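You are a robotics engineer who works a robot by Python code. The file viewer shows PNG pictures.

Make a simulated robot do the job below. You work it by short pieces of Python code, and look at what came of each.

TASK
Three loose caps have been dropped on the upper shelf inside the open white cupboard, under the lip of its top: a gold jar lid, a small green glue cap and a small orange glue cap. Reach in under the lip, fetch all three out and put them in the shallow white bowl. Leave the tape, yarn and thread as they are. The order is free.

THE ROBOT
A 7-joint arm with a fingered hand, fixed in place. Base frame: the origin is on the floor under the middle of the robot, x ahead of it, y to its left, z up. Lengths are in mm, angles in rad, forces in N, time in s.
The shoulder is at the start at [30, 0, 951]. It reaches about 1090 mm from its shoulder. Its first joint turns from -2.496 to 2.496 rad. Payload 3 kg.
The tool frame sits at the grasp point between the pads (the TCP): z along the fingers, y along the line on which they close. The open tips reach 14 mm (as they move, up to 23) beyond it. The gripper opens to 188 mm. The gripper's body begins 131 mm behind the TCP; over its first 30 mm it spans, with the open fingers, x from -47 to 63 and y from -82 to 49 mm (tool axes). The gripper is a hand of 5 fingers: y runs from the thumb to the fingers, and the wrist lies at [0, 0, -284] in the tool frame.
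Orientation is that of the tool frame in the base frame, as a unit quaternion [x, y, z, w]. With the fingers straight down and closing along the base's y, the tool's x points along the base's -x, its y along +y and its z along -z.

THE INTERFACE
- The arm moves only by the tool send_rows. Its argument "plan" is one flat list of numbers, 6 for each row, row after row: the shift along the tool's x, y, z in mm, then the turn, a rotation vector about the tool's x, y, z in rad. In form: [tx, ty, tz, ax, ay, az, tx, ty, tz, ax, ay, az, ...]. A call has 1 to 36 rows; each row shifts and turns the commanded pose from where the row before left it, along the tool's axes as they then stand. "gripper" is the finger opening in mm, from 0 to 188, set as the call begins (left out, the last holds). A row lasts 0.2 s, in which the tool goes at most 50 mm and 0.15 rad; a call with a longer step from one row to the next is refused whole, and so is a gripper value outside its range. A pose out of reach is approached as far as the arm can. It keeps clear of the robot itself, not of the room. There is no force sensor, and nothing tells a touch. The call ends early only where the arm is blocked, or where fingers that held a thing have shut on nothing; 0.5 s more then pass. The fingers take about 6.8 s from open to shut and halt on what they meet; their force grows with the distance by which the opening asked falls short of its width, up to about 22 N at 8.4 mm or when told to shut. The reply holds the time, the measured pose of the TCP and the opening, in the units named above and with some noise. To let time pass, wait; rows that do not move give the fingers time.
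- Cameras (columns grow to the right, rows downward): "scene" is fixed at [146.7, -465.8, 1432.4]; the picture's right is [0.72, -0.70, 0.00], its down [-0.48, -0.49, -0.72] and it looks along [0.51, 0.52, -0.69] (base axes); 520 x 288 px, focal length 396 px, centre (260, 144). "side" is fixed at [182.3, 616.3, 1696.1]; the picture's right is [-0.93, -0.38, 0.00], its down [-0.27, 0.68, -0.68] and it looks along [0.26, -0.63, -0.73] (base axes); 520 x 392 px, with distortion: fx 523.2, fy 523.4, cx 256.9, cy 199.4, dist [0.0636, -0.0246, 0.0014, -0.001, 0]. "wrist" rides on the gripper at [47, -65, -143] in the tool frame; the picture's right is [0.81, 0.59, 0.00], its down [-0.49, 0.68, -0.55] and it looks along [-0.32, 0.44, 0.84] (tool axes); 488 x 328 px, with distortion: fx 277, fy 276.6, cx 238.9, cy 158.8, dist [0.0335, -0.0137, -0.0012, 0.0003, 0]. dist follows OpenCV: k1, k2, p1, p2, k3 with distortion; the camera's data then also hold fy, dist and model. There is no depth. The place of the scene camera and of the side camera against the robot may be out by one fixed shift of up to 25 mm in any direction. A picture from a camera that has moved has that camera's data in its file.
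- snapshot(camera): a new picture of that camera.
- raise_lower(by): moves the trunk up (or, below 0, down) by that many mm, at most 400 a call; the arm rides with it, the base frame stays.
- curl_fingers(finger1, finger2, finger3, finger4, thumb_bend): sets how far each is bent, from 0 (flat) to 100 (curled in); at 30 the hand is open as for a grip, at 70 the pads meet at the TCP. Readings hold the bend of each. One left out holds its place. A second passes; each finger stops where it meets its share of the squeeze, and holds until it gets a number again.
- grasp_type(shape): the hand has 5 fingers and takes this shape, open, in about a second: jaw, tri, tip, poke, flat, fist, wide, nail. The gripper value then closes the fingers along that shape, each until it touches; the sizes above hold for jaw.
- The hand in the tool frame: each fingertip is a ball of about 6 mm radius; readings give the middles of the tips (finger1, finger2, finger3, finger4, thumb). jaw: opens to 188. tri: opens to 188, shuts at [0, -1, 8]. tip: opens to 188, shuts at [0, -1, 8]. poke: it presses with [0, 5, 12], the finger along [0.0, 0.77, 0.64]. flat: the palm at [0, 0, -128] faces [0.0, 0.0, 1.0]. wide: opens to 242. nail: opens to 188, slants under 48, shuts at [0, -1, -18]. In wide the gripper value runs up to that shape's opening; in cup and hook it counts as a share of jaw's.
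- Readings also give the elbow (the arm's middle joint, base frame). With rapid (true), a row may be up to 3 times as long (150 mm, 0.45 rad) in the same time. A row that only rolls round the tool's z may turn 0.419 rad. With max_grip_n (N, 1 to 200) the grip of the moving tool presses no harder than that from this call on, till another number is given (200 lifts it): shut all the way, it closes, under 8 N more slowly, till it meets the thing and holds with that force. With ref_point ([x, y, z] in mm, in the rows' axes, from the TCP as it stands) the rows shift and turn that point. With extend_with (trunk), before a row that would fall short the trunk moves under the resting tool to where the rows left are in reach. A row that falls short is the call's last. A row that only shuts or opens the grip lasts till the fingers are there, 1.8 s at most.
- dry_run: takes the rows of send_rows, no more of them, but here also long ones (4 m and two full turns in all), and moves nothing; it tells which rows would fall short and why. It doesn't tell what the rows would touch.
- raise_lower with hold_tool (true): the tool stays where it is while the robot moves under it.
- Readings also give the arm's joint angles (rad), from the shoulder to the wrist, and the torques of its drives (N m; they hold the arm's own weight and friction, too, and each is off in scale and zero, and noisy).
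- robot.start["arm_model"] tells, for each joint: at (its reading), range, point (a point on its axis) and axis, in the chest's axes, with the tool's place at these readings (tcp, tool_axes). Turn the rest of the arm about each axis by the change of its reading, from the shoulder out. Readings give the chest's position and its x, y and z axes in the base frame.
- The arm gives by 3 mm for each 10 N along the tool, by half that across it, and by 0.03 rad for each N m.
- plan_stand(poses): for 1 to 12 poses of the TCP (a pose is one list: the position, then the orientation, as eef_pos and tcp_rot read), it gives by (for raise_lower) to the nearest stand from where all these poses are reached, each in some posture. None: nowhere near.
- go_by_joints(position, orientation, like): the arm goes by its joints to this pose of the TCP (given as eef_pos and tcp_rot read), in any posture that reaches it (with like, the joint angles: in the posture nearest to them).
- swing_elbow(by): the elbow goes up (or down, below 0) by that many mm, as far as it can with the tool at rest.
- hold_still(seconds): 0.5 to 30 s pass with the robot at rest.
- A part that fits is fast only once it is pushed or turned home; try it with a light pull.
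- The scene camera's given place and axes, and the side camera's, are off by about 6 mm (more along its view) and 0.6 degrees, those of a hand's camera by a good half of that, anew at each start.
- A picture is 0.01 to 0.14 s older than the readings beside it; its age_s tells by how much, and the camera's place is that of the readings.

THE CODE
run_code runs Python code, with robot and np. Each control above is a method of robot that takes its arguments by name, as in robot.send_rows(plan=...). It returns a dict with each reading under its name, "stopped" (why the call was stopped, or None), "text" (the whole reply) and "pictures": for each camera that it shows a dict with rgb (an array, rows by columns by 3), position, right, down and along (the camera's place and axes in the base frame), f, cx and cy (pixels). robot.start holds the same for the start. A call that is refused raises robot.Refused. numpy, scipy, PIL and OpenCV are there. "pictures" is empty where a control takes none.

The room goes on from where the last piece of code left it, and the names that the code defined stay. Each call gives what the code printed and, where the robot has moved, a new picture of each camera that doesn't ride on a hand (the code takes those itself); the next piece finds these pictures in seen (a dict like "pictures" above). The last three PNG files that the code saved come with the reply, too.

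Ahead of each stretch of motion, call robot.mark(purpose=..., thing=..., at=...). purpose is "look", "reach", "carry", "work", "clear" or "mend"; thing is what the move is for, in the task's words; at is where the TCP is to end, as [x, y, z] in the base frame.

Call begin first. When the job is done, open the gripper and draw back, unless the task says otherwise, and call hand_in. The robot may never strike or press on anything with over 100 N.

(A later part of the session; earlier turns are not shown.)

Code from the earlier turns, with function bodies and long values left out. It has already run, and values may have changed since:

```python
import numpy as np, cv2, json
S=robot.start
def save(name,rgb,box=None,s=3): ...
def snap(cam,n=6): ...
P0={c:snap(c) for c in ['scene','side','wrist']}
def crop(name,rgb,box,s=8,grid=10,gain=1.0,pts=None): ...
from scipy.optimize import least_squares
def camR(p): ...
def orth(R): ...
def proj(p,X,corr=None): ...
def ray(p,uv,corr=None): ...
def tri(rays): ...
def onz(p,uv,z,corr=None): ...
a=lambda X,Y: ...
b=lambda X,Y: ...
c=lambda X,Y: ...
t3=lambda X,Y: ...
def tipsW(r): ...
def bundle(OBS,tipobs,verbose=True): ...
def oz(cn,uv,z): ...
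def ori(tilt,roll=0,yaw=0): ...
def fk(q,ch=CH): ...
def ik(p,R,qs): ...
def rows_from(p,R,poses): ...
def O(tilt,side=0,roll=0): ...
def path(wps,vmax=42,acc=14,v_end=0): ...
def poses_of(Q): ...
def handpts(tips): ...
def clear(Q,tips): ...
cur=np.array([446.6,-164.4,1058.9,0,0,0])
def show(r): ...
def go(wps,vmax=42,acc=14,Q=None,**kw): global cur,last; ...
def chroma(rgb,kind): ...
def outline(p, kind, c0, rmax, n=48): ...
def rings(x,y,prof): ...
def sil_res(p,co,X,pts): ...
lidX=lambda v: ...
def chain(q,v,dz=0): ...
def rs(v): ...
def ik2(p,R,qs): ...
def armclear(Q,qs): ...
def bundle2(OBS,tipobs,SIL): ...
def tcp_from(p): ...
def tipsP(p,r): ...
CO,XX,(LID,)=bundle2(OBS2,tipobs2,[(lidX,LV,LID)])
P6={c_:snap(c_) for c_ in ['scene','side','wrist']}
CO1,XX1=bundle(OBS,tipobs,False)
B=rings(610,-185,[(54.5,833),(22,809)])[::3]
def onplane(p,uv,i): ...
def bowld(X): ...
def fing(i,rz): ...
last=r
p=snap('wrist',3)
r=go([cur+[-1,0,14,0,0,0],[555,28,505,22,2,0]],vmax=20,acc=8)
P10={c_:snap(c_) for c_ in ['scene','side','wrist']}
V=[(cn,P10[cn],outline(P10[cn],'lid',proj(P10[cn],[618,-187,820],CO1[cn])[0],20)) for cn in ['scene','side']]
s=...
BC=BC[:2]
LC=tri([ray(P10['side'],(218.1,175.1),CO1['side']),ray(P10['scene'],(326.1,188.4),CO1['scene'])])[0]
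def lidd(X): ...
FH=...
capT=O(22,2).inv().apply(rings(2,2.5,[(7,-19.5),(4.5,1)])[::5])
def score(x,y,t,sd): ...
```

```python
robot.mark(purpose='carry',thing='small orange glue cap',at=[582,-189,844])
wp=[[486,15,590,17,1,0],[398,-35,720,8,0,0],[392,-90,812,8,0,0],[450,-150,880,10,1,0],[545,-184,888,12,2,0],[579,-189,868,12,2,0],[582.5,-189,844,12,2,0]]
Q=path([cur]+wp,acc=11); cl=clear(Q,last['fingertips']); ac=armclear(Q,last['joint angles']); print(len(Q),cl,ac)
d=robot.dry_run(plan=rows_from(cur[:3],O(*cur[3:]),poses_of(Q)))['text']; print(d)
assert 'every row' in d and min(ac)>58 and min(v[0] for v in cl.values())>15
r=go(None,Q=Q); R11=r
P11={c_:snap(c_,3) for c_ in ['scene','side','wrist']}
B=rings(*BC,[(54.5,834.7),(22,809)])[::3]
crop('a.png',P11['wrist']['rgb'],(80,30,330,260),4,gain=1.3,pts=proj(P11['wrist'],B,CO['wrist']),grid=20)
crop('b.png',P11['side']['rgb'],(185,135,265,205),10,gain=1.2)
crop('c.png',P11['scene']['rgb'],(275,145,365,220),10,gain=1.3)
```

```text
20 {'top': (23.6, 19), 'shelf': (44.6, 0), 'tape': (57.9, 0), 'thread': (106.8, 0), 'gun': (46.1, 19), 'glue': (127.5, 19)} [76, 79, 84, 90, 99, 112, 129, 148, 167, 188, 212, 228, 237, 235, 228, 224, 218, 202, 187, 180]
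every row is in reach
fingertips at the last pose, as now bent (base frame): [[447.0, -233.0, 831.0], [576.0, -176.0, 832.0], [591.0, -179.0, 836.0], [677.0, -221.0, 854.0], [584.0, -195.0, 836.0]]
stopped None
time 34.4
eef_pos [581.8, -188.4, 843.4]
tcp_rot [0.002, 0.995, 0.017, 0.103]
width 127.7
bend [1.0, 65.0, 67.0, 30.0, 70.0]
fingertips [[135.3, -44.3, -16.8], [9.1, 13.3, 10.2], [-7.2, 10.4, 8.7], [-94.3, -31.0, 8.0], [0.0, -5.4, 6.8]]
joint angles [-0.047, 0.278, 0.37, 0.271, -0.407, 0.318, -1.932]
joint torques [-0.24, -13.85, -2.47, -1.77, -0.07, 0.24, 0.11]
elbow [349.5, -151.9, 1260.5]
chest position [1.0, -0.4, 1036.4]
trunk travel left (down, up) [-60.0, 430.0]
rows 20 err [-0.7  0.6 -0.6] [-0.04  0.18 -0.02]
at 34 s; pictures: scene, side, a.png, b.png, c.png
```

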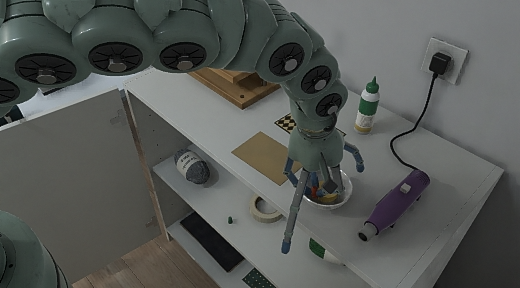

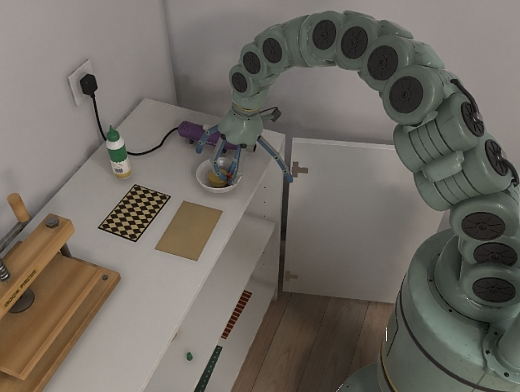

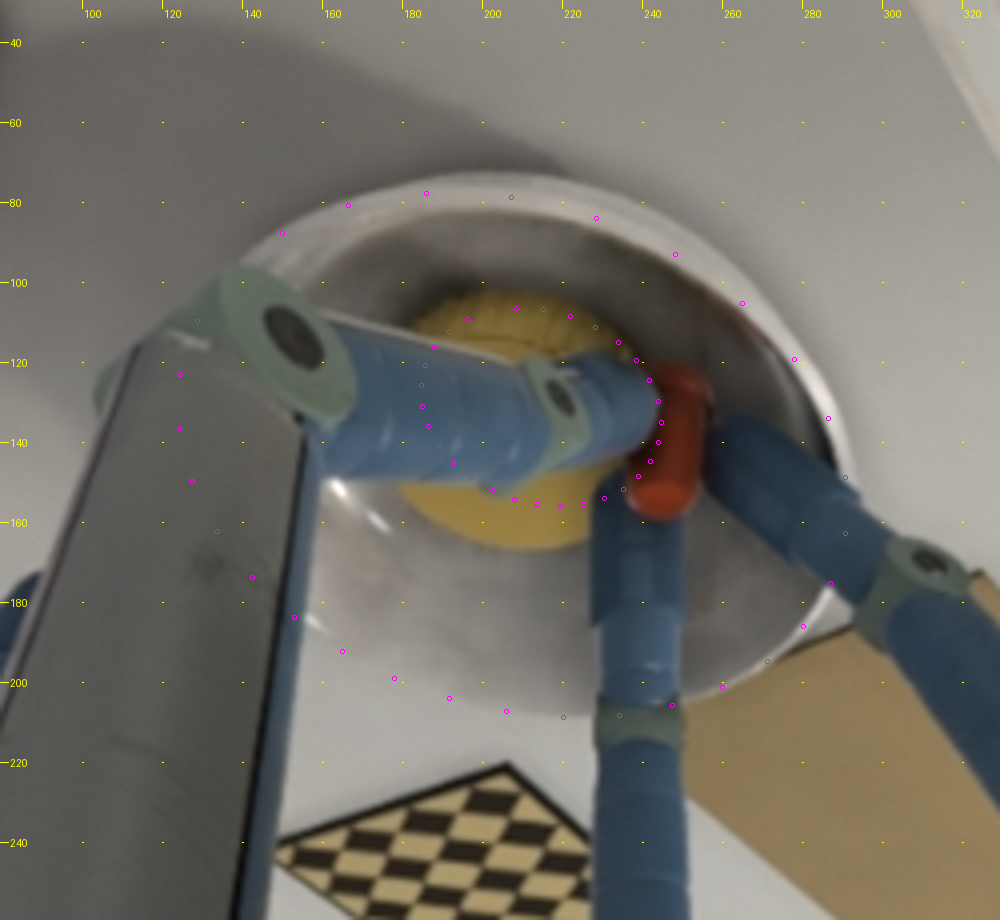

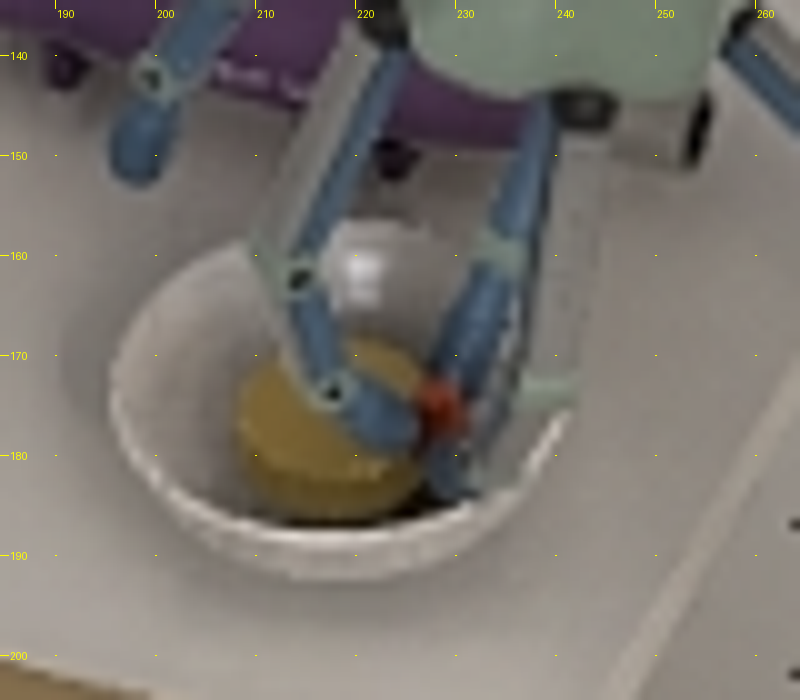

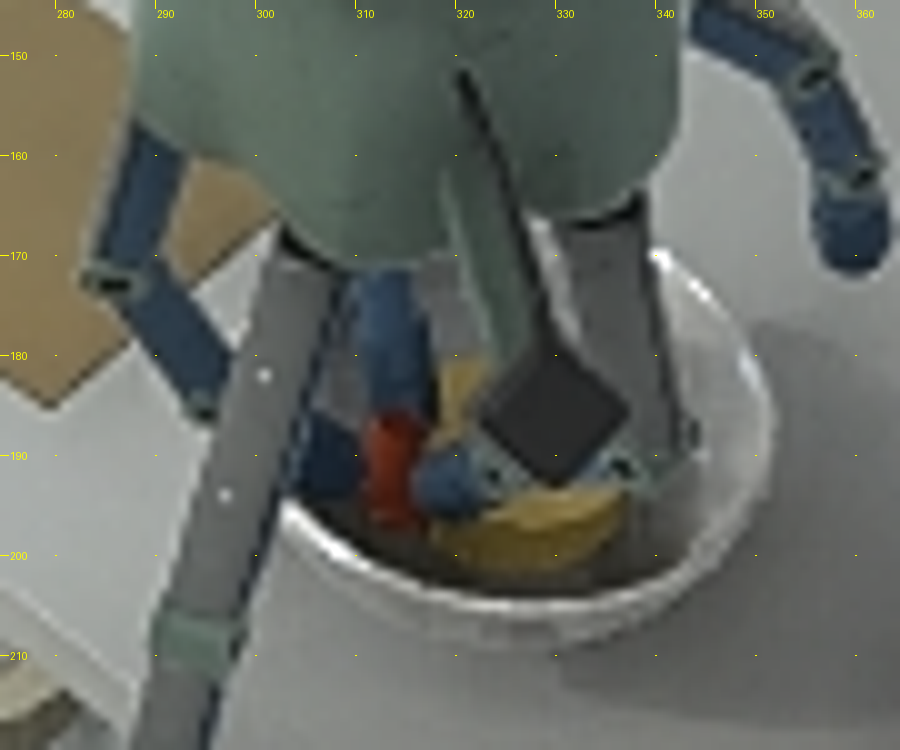

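```python
robot.mark(purpose='clear',thing='small orange glue cap',at=[580,-188,870])
r=robot.curl_fingers(finger2=64.5,finger3=64,thumb_bend=64); show(r); last=r
P12={c_:snap(c_,3) for c_ in ['scene','side','wrist']}
crop('a.png',P12['wrist']['rgb'],(80,30,330,260),4,gain=1.3,grid=20)
crop('c.png',P12['scene']['rgb'],(275,145,365,220),10,gain=1.3)
```

```text
stopped None
time 35.6
eef_pos [581.9, -188.6, 843.4]
tcp_rot [0.002, 0.994, 0.017, 0.104]
width 124.4
bend [1.0, 65.0, 64.0, 30.0, 64.0]
fingertips [[135.3, -44.3, -16.8], [9.6, 14.2, 9.9], [-11.2, 15.6, 8.5], [-94.3, -31.0, 8.0], [0.1, -19.5, 7.4]]
joint angles [-0.047, 0.276, 0.37, 0.271, -0.407, 0.318, -1.932]
joint torques [-0.83, -14.57, -2.73, -3.18, -0.02, -0.33, 0.12]
elbow [351.1, -147.2, 1264.4]
chest position [1.0, -0.4, 1036.3]
trunk travel left (down, up) [-60.0, 430.0]
at 36 s; pictures: scene, side, a.png, c.png
```

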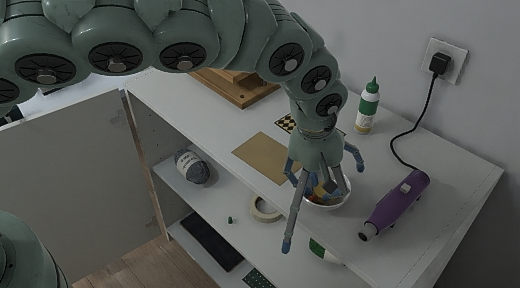

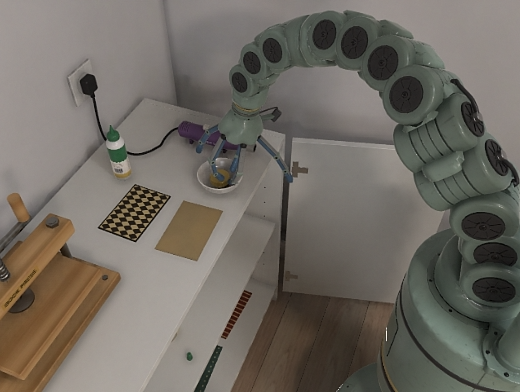

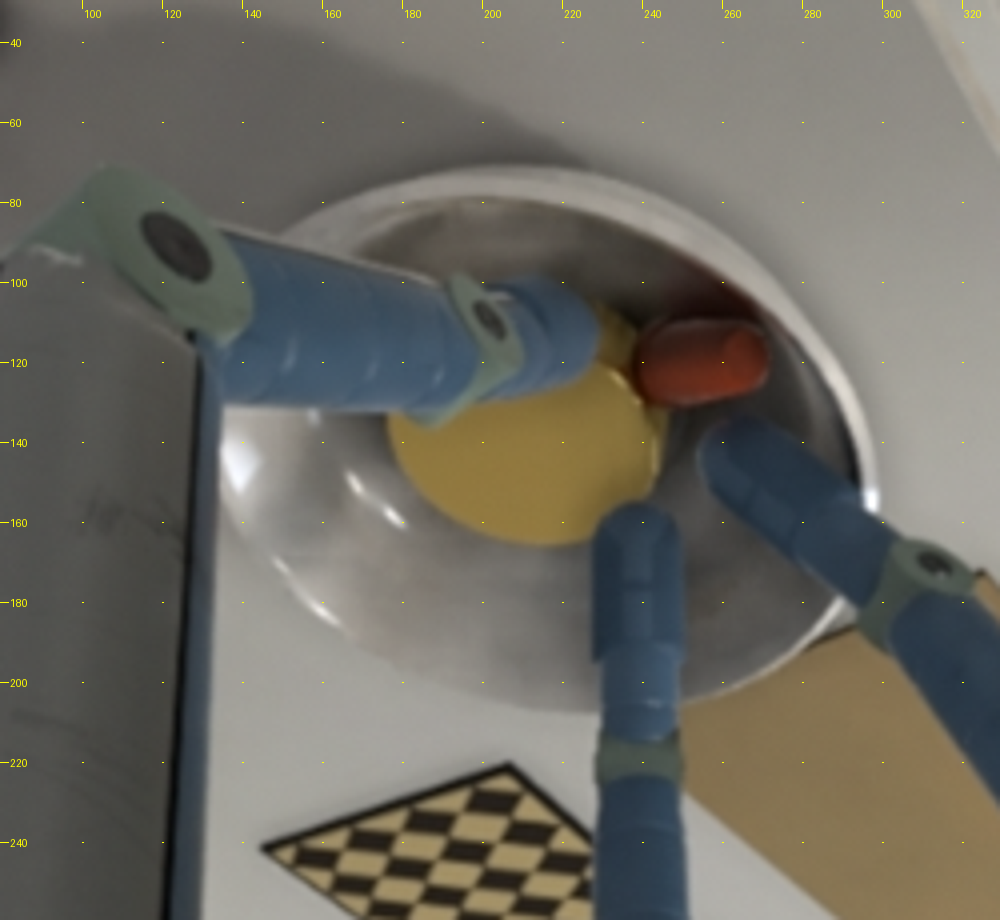

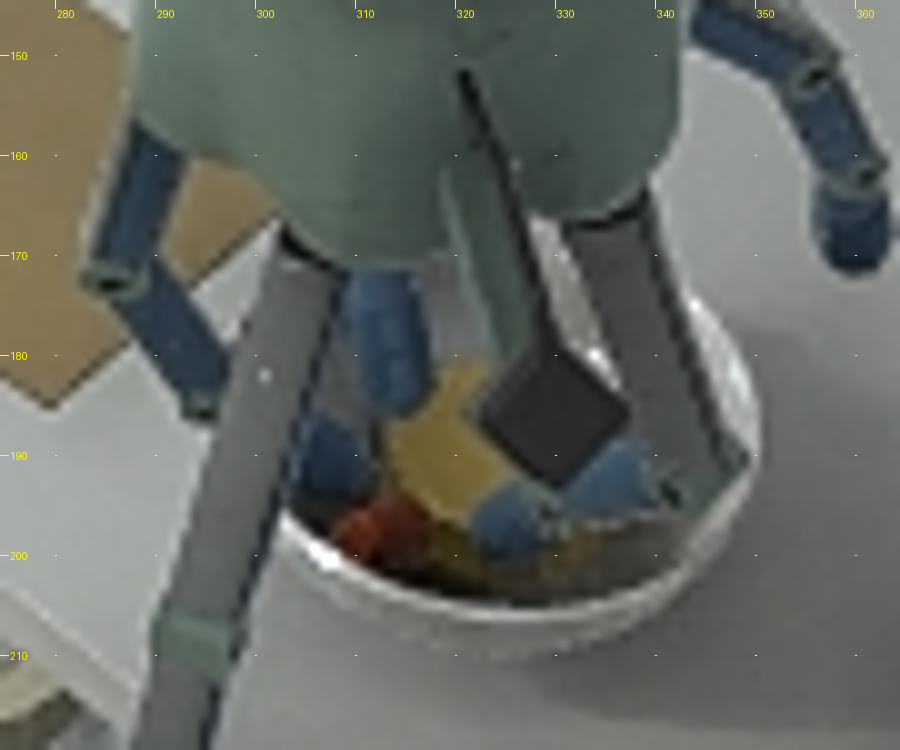

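```python
robot.mark(purpose='reach',thing='small green glue cap',at=[578,101,469])
wp=[[580,-189,868,12,2,0],[540,-165,888,12,2,0],[450,-95,880,10,1,0],[392,-15,812,8,0,0],[398,50,720,8,0,0],[488,92,585,17,1,0],[547,100,522,20.5,2,0],[573,101.5,497,22.5,2,0]]
Q=path([cur]+wp,acc=12); cl=clear(Q,last['fingertips']); ac=armclear(Q,last['joint angles']); print(len(Q),cl,ac)
d=robot.dry_run(plan=rows_from(cur[:3],O(*cur[3:]),poses_of(Q)))['text']; print(d)
assert 'every row' in d and min(ac)>58 and min(v[0] for v in cl.values())>15
r=go(None,Q=Q); R13=r
P13={c_:snap(c_) for c_ in ['scene','side','wrist']}
crop('b.png',P13['wrist']['rgb'],(190,80,310,200),9,gain=1.4,pts=np.r_[proj(P13['wrist'],tipsP(P13['wrist'],r),CO['wrist']),proj(P13['wrist'],[[580,100,450],[580,100,471]],CO['wrist'])])
crop('a.png',P13['side']['rgb'],(185,145,255,200),12,gain=1.2,pts=proj(P6['side'],B,CO1['side']))
crop('c.png',P13['scene']['rgb'],(285,155,365,220),12,gain=1.3,pts=proj(P6['scene'],B,CO1['scene']))
```

```text
21 {'top': (17.4, 20), 'shelf': (28.7, 20), 'tape': (42.6, 20), 'thread': (176.9, 20), 'gun': (42.9, 0), 'glue': (128.0, 0)} [192, 212, 224, 227, 232, 238, 236, 226, 210, 188, 167, 148, 130, 113, 100, 90, 80, 71, 67, 64, 63]
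every row is in reach
fingertips at the last pose, as now bent (base frame): [[441.0, 59.0, 459.0], [567.0, 116.0, 484.0], [586.0, 116.0, 493.0], [663.0, 69.0, 524.0], [575.0, 81.0, 489.0]]
stopped None
time 40.3
eef_pos [571.8, 100.9, 496.9]
tcp_rot [0.002, 0.981, 0.018, 0.194]
width 124.4
bend [1.0, 64.0, 64.0, 30.0, 64.0]
fingertips [[135.3, -44.3, -16.8], [11.0, 17.3, 8.3], [-12.9, 16.3, 8.1], [-94.3, -31.0, 8.0], [0.1, -19.5, 7.4]]
joint angles [-0.047, 0.541, -0.134, 0.342, 0.414, -0.082, -1.677]
joint torques [-0.27, -14.49, 0.49, -0.99, -0.14, -0.47, 0.13]
elbow [412.6, 80.5, 992.0]
chest position [0.9, -0.4, 1036.8]
trunk travel left (down, up) [-60.0, 430.0]
rows 21 err [-1.2 -0.6 -0.1] [0.07 0.12 0.18]
at 40 s; pictures: scene, side, b.png, a.png, c.png
```

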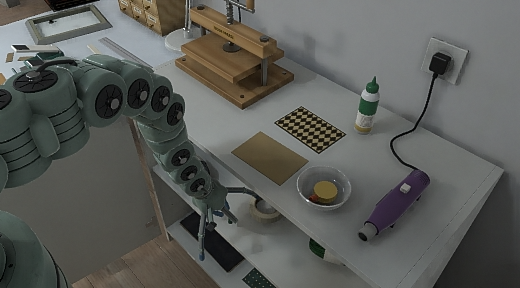

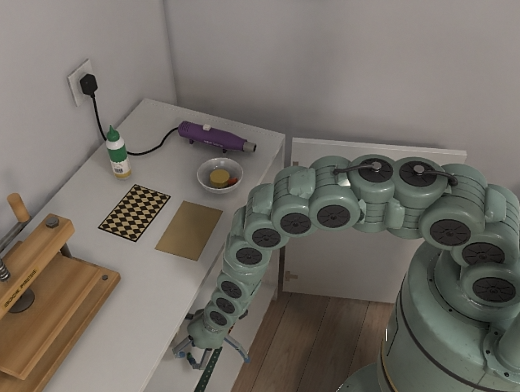

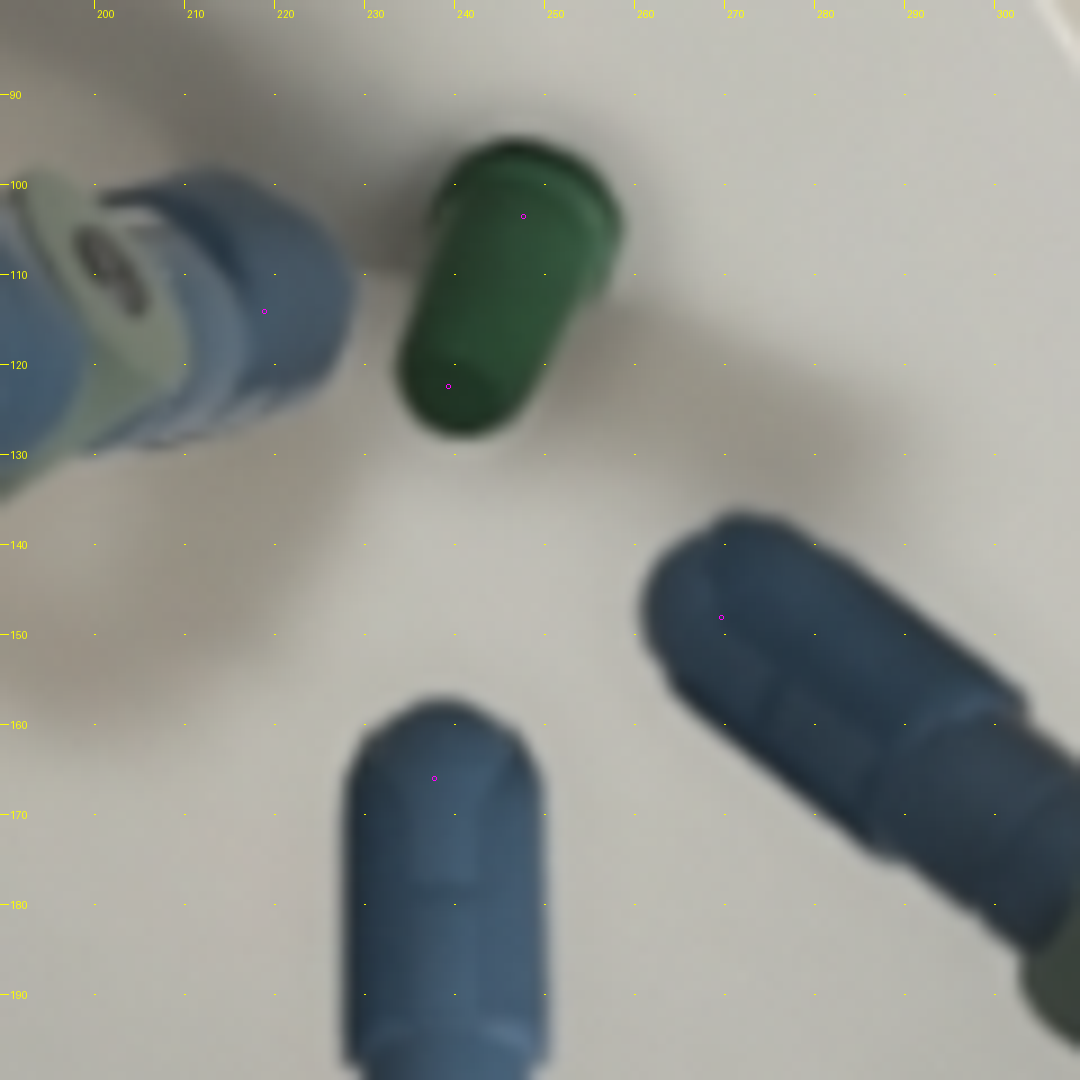

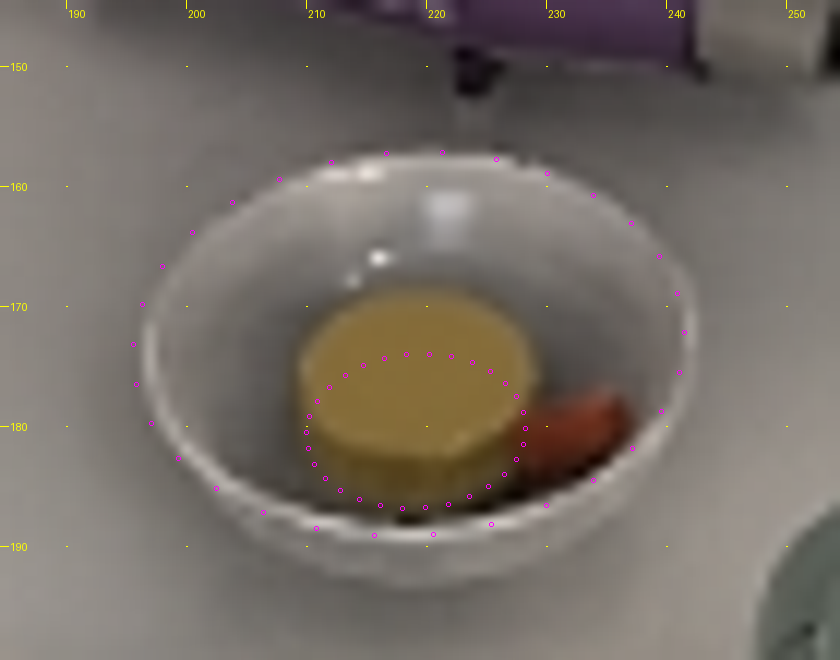

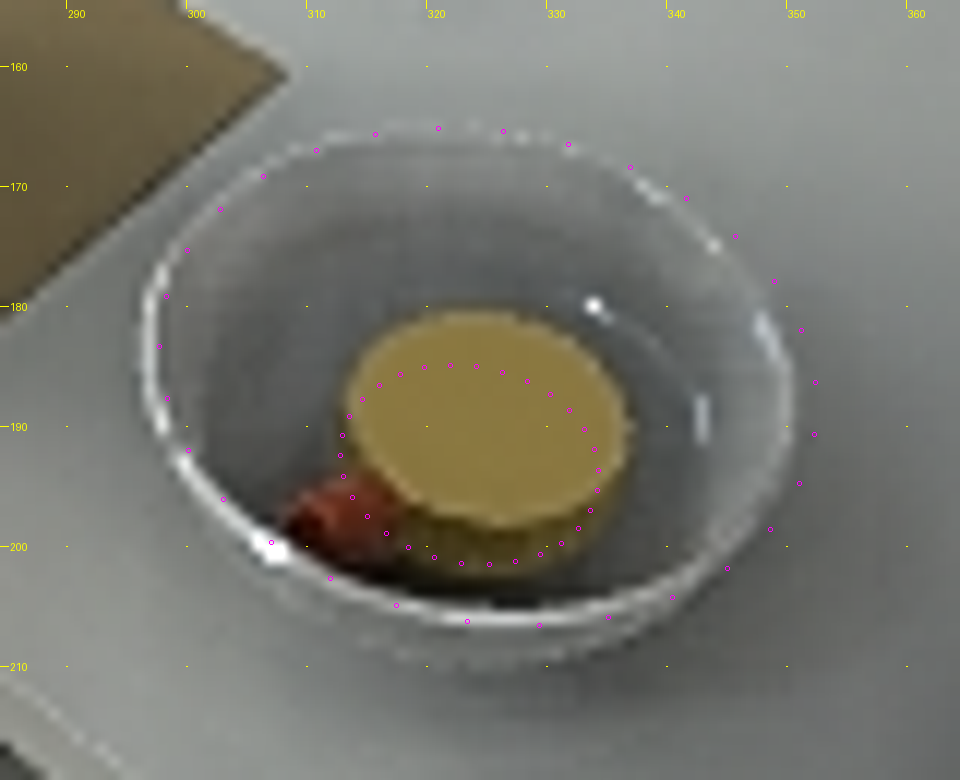

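```python
dxy=np.array([5.6,0.0]); tgt=np.r_[cur[:2]+dxy,470,cur[3:]]
r=go([np.r_[cur[:2]+0.85*dxy,485,cur[3:]],tgt],vmax=11,acc=6)
p=snap('wrist',2); crop('a.png',p['rgb'],(190,80,310,200),6,gain=1.4)
m=(p['rgb'][...,1]>1.2*p['rgb'][...,0])&(p['rgb'][...,1]>1.15*p['rgb'][...,2]); m[:100]=0;m[170:]=0;m[:,:215]=0;m[:,270:]=0
cc=np.argwhere(m).mean(0)[::-1]; print('cap at',cc); assert np.linalg.norm(cc-[241,135])<6
r=robot.curl_fingers(finger2=70,finger3=70,thumb_bend=71.7); show(r); last=r
p=snap('wrist',2); crop('b.png',p['rgb'],(190,80,310,200),6,gain=1.4)
ft=np.array(r['fingertips']); assert (ft[1,1]+ft[2,1])/2-ft[4,1]>14.5
robot.mark(purpose='carry',thing='small green glue cap',at=[630,-166,847])
r=go([cur+[-1,0,14,0,0,0],[560,96,505,22.5,2,0]],vmax=20,acc=8)
p=snap('wrist',3); crop('c.png',p['rgb'],(170,60,330,220),6,gain=1.4)
```

```text
stopped None
time 41.4
eef_pos [577.2, 100.7, 469.4]
tcp_rot [0.002, 0.981, 0.018, 0.195]
width 124.4
bend [1.0, 64.0, 64.0, 30.0, 64.0]
fingertips [[135.3, -44.3, -16.8], [11.0, 17.3, 8.3], [-12.9, 16.3, 8.1], [-94.3, -31.0, 8.0], [0.1, -19.5, 7.4]]
joint angles [-0.098, 0.574, -0.082, 0.309, 0.415, -0.073, -1.735]
joint torques [-0.92, -15.36, 0.1, -0.62, -0.14, -0.6, 0.07]
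elbow [416.8, 75.4, 961.1]
chest position [1.0, -0.4, 1036.8]
trunk travel left (down, up) [-60.0, 430.0]
rows 4 err [-1.4 -0.8 -0.6] [0.07 0.01 0.18]
cap at [241.35164835 134.48351648]
stopped None
time 42.6
eef_pos [577.3, 100.7, 469.8]
tcp_rot [0.002, 0.981, 0.018, 0.195]
width 127.3
bend [1.0, 67.0, 68.0, 30.0, 70.0]
fingertips [[135.3, -44.3, -16.8], [7.5, 11.0, 8.8], [-6.1, 8.3, 8.8], [-94.3, -31.0, 8.0], [0.1, -9.4, 8.2]]
joint angles [-0.096, 0.574, -0.084, 0.309, 0.414, -0.073, -1.733]
joint torques [-0.98, -13.23, 0.32, -0.29, -0.12, -0.14, 0.09]
elbow [416.8, 75.4, 961.1]
chest position [1.0, -0.4, 1036.8]
trunk travel left (down, up) [-60.0, 430.0]
stopped None
time 43.9
eef_pos [559.6, 95.0, 502.7]
tcp_rot [0.002, 0.981, 0.018, 0.195]
width 127.2
bend [1.0, 66.0, 68.0, 30.0, 70.0]
fingertips [[135.3, -44.3, -16.8], [8.2, 10.9, 9.6], [-6.1, 8.3, 8.8], [-94.3, -31.0, 8.0], [0.3, -7.2, 7.8]]
joint angles [0.007, 0.529, -0.182, 0.363, 0.374, -0.099, -1.588]
joint torques [-1.51, -13.79, 0.38, -0.51, -0.07, -0.71, 0.06]
elbow [410.8, 77.2, 998.3]
chest position [0.9, -0.5, 1036.8]
trunk travel left (down, up) [-60.0, 430.0]
rows 5 err [-0.4 -1.  -2.3] [0.07 0.01 0.18]
at 44 s; pictures: scene, side, a.png, b.png, c.png
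```

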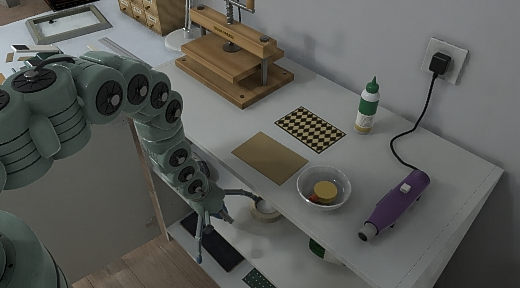

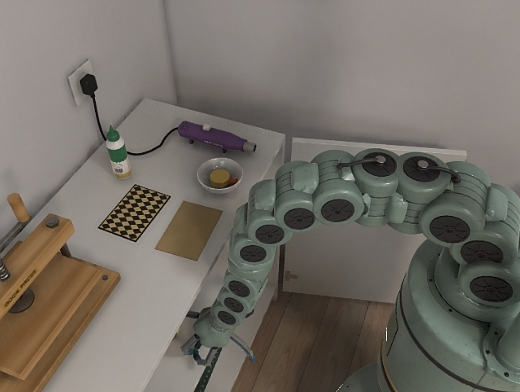

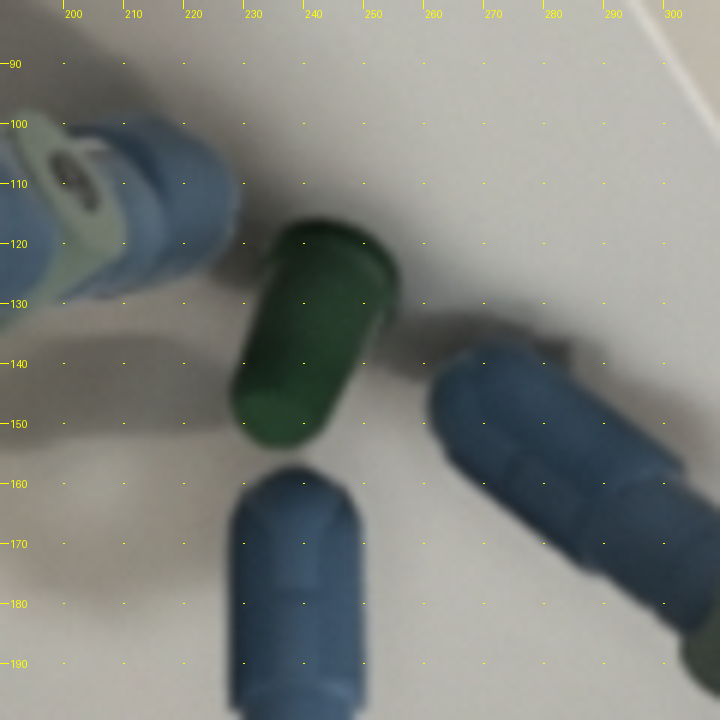

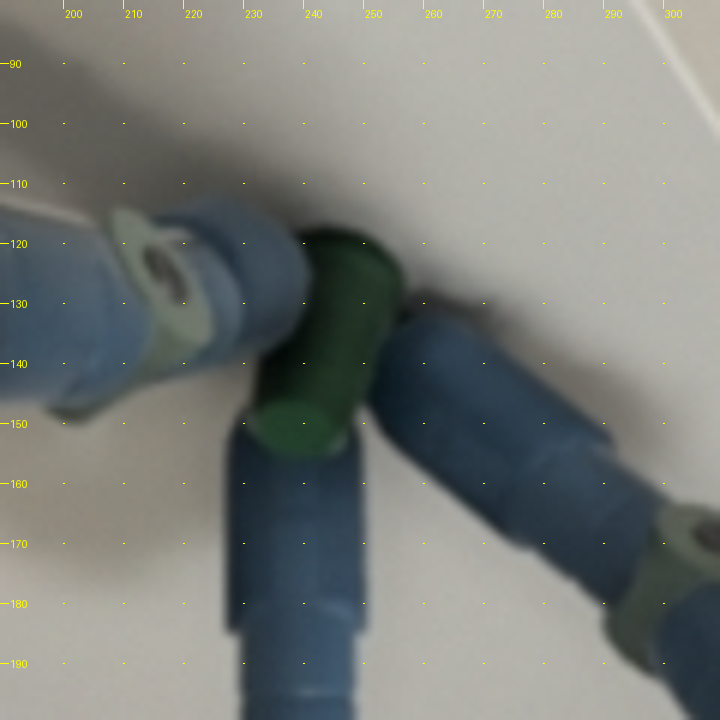

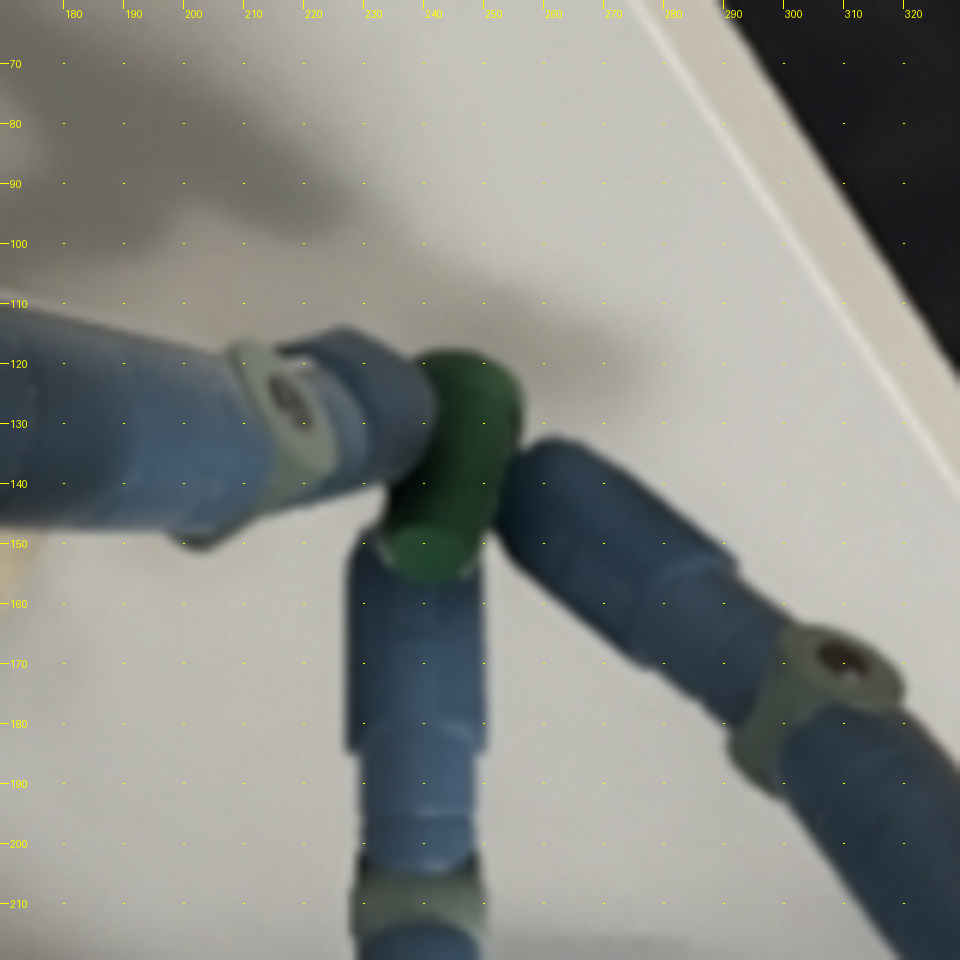

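```python
BC=tri([ray(P13['side'],(219.4,173.4),CO1['side']),ray(P13['scene'],(323.5,185.7),CO1['scene'])])[0]; print('rim',BC); BC=BC[:2]
LC=tri([ray(P13['side'],(219.3,175.7),CO1['side']),ray(P13['scene'],(325.0,189.3),CO1['scene'])])[0]; print('lid top',LC)
FH=np.concatenate([fing(i,[(rr,9),(rr+24,-17),(rr+40,-62)]) for i,rs_ in [(1,(13,16)),(2,(10,15)),(4,(7,20))] for rr in rs_])
for t in (15,22):
 for sd in (2,10):
  for an in (30,45,60,75,90,110):
    off=O(t,sd).apply(capT[:18].mean(0))[:2]
    xy=LC[:2]+34*np.array([np.cos(np.radians(an)),np.sin(np.radians(an))])-off
    print(t,sd,an,xy.round(),[float(x) for x in score(*xy,t,sd)])
```

```text
rim [ 607.43680986 -185.51732208  834.02756545]
lid top [ 610.03463682 -188.56608213  822.99050553]
15 2 30 [ 640. -174.] [847.0, 840.0]
15 2 45 [ 634. -167.] [846.0, 839.0]
15 2 60 [ 627. -162.] [846.0, 839.0]
15 2 75 [ 619. -158.] [843.0, 838.0]
15 2 90 [ 610. -157.] [844.0, 837.0]
15 2 110 [ 599. -159.] [846.0, 836.0]
15 10 30 [ 640. -177.] [844.0, 839.0]
15 10 45 [ 634. -170.] [844.0, 838.0]
15 10 60 [ 627. -164.] [842.0, 837.0]
15 10 75 [ 619. -161.] [841.0, 836.0]
15 10 90 [ 610. -160.] [841.0, 835.0]
15 10 110 [ 599. -162.] [842.0, 834.0]
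22 2 30 [ 637. -174.] [845.0, 839.0]
22 2 45 [ 632. -167.] [844.0, 839.0]
22 2 60 [ 625. -162.] [843.0, 838.0]
22 2 75 [ 617. -158.] [844.0, 837.0]
22 2 90 [ 608. -157.] [846.0, 837.0]
22 2 110 [ 596. -159.] [848.0, 836.0]
22 10 30 [ 637. -177.] [842.0, 839.0]
22 10 45 [ 632. -170.] [841.0, 838.0]
22 10 60 [ 625. -164.] [841.0, 837.0]
22 10 75 [ 617. -161.] [841.0, 836.0]
22 10 90 [ 608. -160.] [842.0, 835.0]
22 10 110 [ 596. -162.] [844.0, 834.0]
at 44 s; pictures: none, as the robot has not moved
```

```python
robot.mark(purpose='carry',thing='small green glue cap',at=[619,-162,844])
wp=[[488,75,590,17,1,0],[398,10,720,8,0,0],[392,-55,812,8,1,0],[455,-115,882,11,4,0],[570,-156,892,16,9,0],[615,-162,869,17,10,0],[619.5,-162,844,17,10,0]]
Q=path([cur]+wp,acc=11); cl=clear(Q,last['fingertips']); ac=armclear(Q,last['joint angles']); print(len(Q),cl,ac)
d=robot.dry_run(plan=rows_from(cur[:3],O(*cur[3:]),poses_of(Q)))['text']; print(d)
assert 'every row' in d and min(ac)>58 and min(v[0] for v in cl.values())>15
r=go(None,Q=Q)
P15={c_:snap(c_,3) for c_ in ['scene','side','wrist']}
crop('a.png',P15['wrist']['rgb'],(80,0,330,230),4,gain=1.3,grid=20)
crop('b.png',P15['side']['rgb'],(180,135,260,205),10,gain=1.2)
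crop('c.png',P15['scene']['rgb'],(275,145,365,220),10,gain=1.3)
```

```text
22 {'top': (25.5, 21), 'shelf': (44.9, 0), 'tape': (57.4, 0), 'thread': (173.1, 0), 'gun': (60.3, 21), 'glue': (85.7, 21)} [73, 76, 81, 87, 95, 106, 123, 140, 158, 176, 197, 219, 231, 238, 235, 229, 225, 223, 213, 197, 182, 175]
every row is in reach
fingertips at the last pose, as now bent (base frame): [[485.0, -202.0, 813.0], [614.0, -150.0, 833.0], [627.0, -153.0, 838.0], [712.0, -197.0, 857.0], [621.0, -168.0, 834.0]]
stopped None
time 48.8
eef_pos [618.7, -162.2, 843.2]
tcp_rot [0.013, 0.986, 0.086, 0.145]
width 127.2
bend [1.0, 66.0, 68.0, 30.0, 69.0]
fingertips [[135.3, -44.3, -16.8], [8.2, 10.9, 9.6], [-6.1, 8.3, 8.8], [-94.3, -31.0, 8.0], [0.3, -7.2, 7.8]]
joint angles [-0.265, 0.304, 0.51, 0.187, -0.264, 0.361, -2.115]
joint torques [-0.91, -12.86, -3.29, -3.9, 0.22, -0.37, 0.12]
elbow [355.4, -143.9, 1232.9]
chest position [0.9, -0.4, 1036.6]
trunk travel left (down, up) [-60.0, 430.0]
rows 22 err [-0.8 -0.2 -0.8] [-0.02  0.27  0.01]
at 49 s; pictures: scene, side, a.png, b.png, c.png
```

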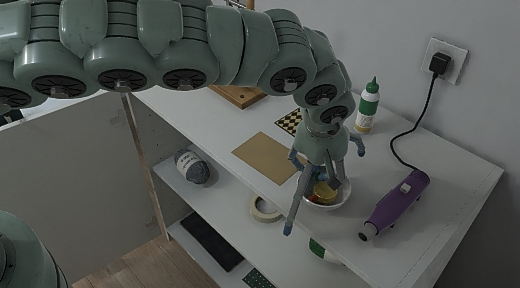

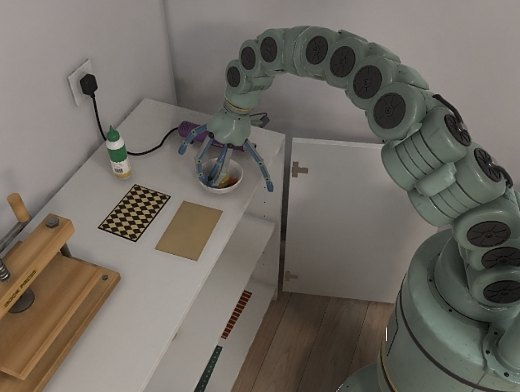

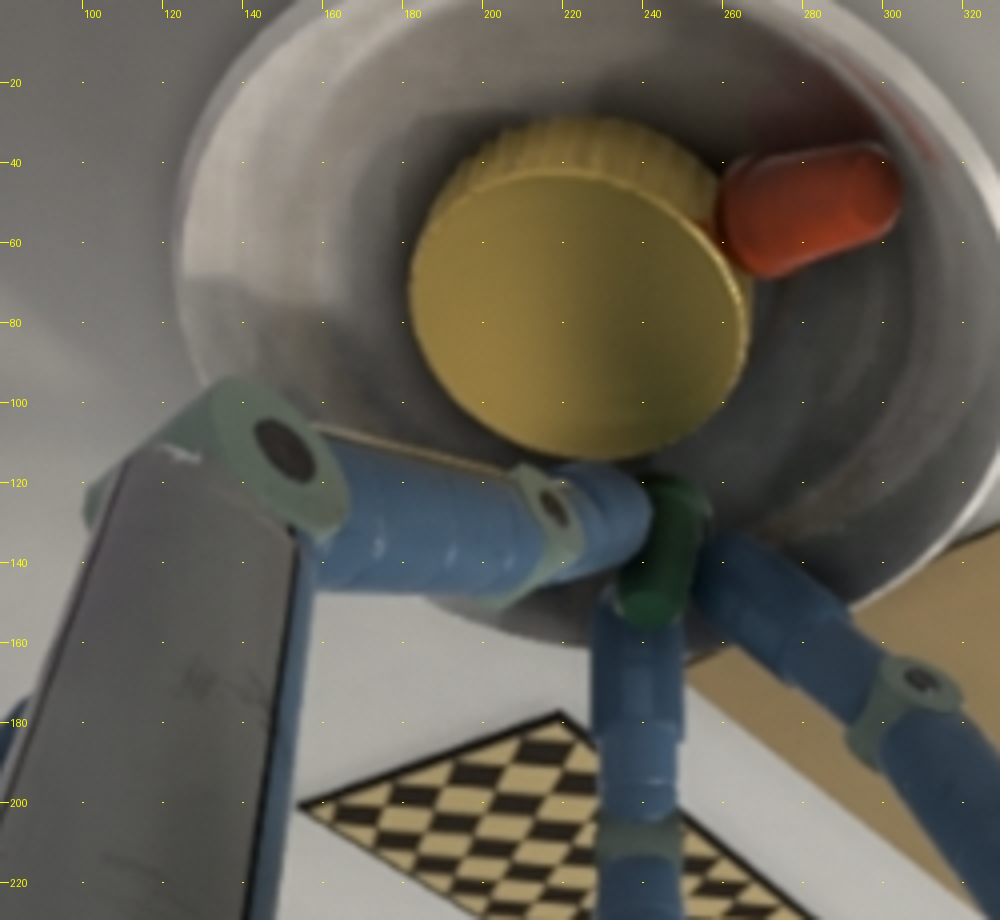

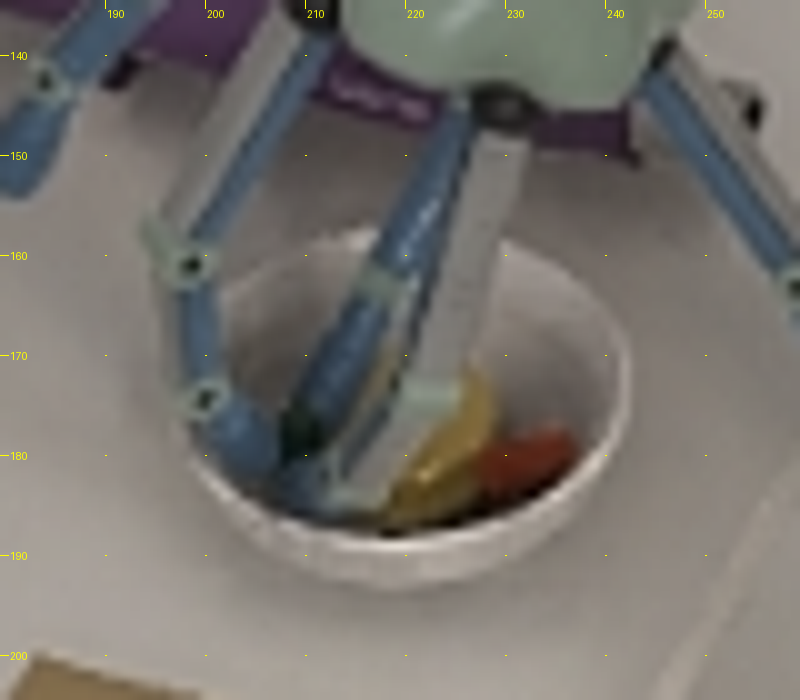

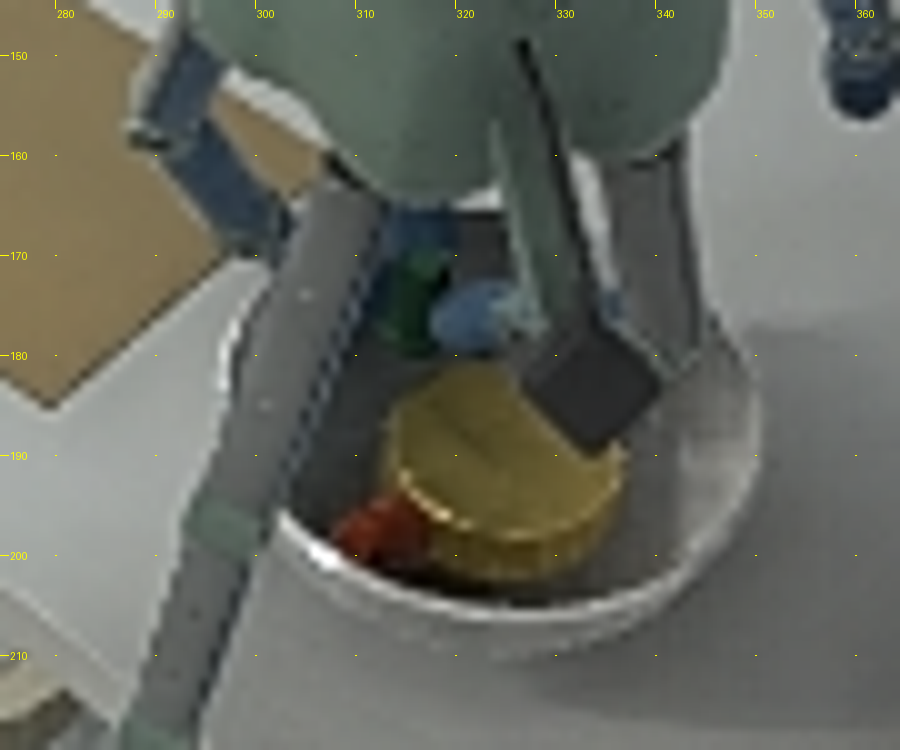

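```python
robot.mark(purpose='clear',thing='small green glue cap',at=[490,-164,1010])
r=robot.curl_fingers(finger2=66.3,finger3=67,thumb_bend=64); show(r); last=r
P16={c_:snap(c_,3) for c_ in ['scene','wrist']}
crop('a.png',P16['wrist']['rgb'],(80,0,330,230),4,gain=1.4,grid=20)
crop('c.png',P16['scene']['rgb'],(275,145,365,220),10,gain=1.4)
```

```text
stopped None
time 49.9
eef_pos [618.8, -162.4, 843.1]
tcp_rot [0.014, 0.986, 0.085, 0.146]
width 124.5
bend [1.0, 66.0, 67.0, 30.0, 64.0]
fingertips [[135.3, -44.3, -16.8], [9.8, 12.4, 8.5], [-7.3, 11.1, 8.0], [-94.3, -31.0, 8.0], [-0.2, -20.5, 7.9]]
joint angles [-0.265, 0.304, 0.51, 0.187, -0.265, 0.361, -2.114]
joint torques [-0.97, -13.06, -3.45, -2.62, 0.25, -0.33, 0.08]
elbow [355.4, -143.9, 1232.9]
chest position [1.0, -0.4, 1036.6]
trunk travel left (down, up) [-60.0, 430.0]
at 50 s; pictures: scene, side, a.png, c.png
```

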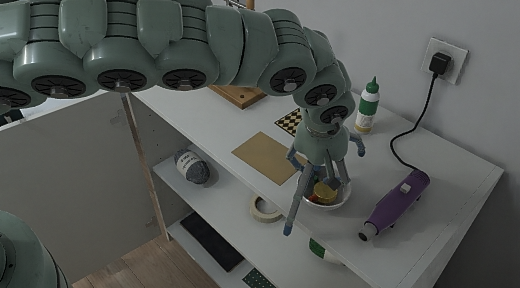

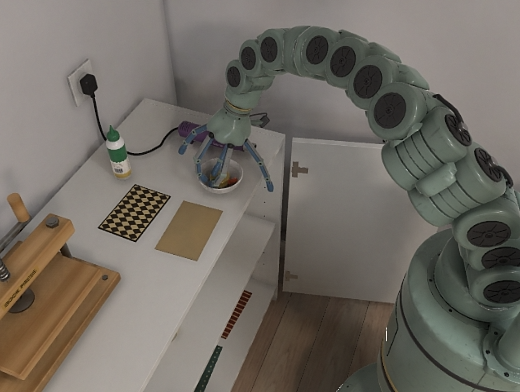

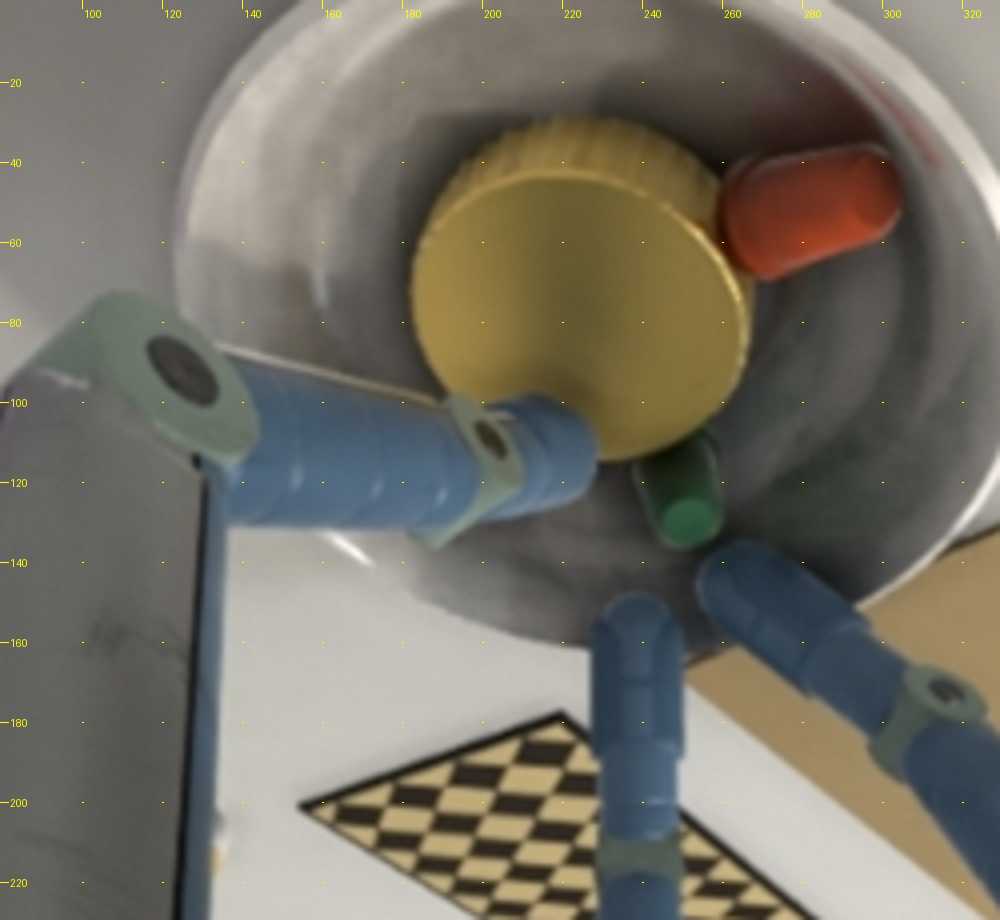

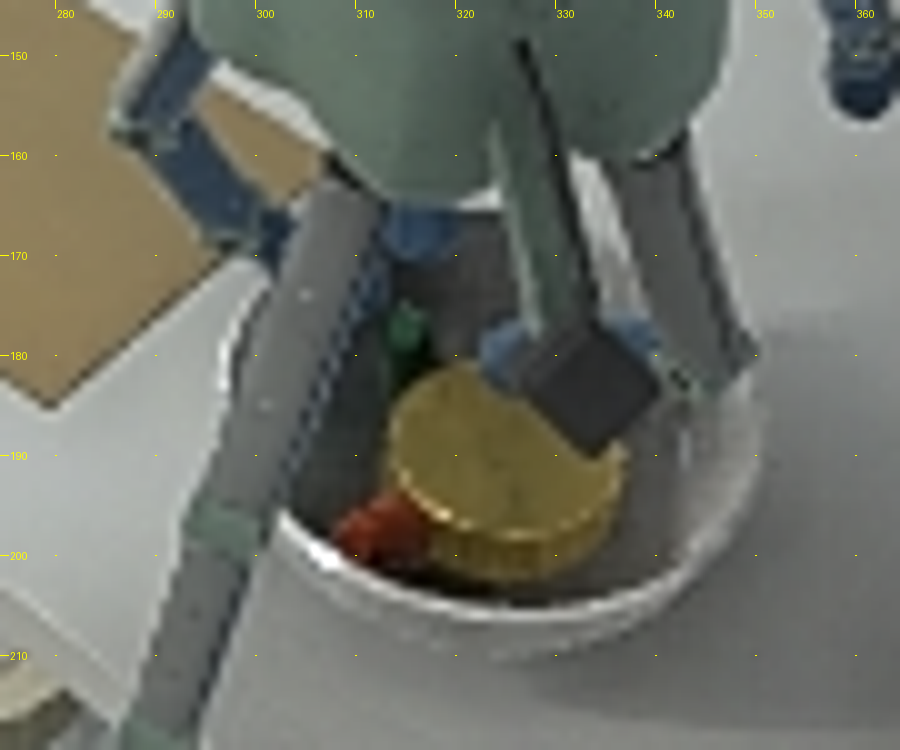

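```python
Q=path([cur,[616,-164,875,17,10,0],[575,-164,945,12,6,0],[490,-164,1010,4,0,0]],acc=12)
k=int(np.argmax(Q[:,2]>878))+1; print(k,len(Q),Q[k-1].round(),clear(Q[k-1:],S['fingertips']))
r=go(None,Q=Q[:k]); r=go(None,Q=Q[k:],gripper=188)
PF={c_:snap(c_,4) for c_ in ['scene','side','wrist']}
save('a.png',np.clip(np.r_[P0['scene']['rgb'],PF['scene']['rgb']]*1.3,0,255),s=2.5)
save('b.png',np.clip(np.concatenate([P0['side']['rgb'][:,:330],PF['side']['rgb'][:,:330]],1)*1.2,0,255),s=2.4)
save('c.png',np.clip(PF['wrist']['rgb']*1.3,0,255),s=2.5)
```

```text
3 10 [ 606. -164.  903.   16.    9.    0.] {'top': (55.2, 0), 'shelf': (408.4, 0), 'tape': (427.5, 0), 'thread': (356.4, 0), 'gun': (14.9, 0), 'glue': (99.0, 0)}
stopped None
time 51.0
eef_pos [604.7, -163.3, 902.2]
tcp_rot [0.011, 0.987, 0.08, 0.139]
width 124.5
bend [1.0, 66.0, 67.0, 30.0, 64.0]
fingertips [[135.3, -44.3, -16.8], [9.8, 12.4, 8.5], [-7.3, 11.1, 8.0], [-94.3, -31.0, 8.0], [-0.2, -20.5, 7.9]]
joint angles [-0.237, 0.257, 0.48, 0.195, -0.374, 0.394, -2.026]
joint torques [-1.67, -14.09, -3.54, -0.6, 0.24, -0.73, 0.08]
elbow [336.9, -145.5, 1276.1]
chest position [1.0, -0.5, 1036.6]
trunk travel left (down, up) [-60.0, 430.0]
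rows 3 err [-1.1  0.7 -0.4] [ 0.1  -0.06  0.02]
stopped None
time 52.8
eef_pos [490.9, -165.6, 1010.2]
tcp_rot [-0.002, 0.999, -0.001, 0.036]
width 187.3
bend [30.0, 30.0, 30.0, 30.0, 30.0]
fingertips [[96.4, -31.5, 8.2], [58.4, 81.5, 7.8], [-59.5, 81.0, 7.8], [-94.3, -31.0, 8.0], [-0.2, -100.4, 6.9]]
joint angles [-0.115, 0.141, 0.337, 0.265, -0.593, 0.496, -1.77]
joint torques [-1.15, -12.13, -3.01, -2.52, -0.07, -0.27, 0.09]
elbow [273.1, -129.6, 1375.6]
chest position [1.1, -0.3, 1036.6]
trunk travel left (down, up) [-60.0, 430.0]
rows 7 err [ 0.9 -1.6  0.2] [-0.12 -0.13  0.23]
at 53 s; pictures: scene, side, a.png, b.png, c.png
```

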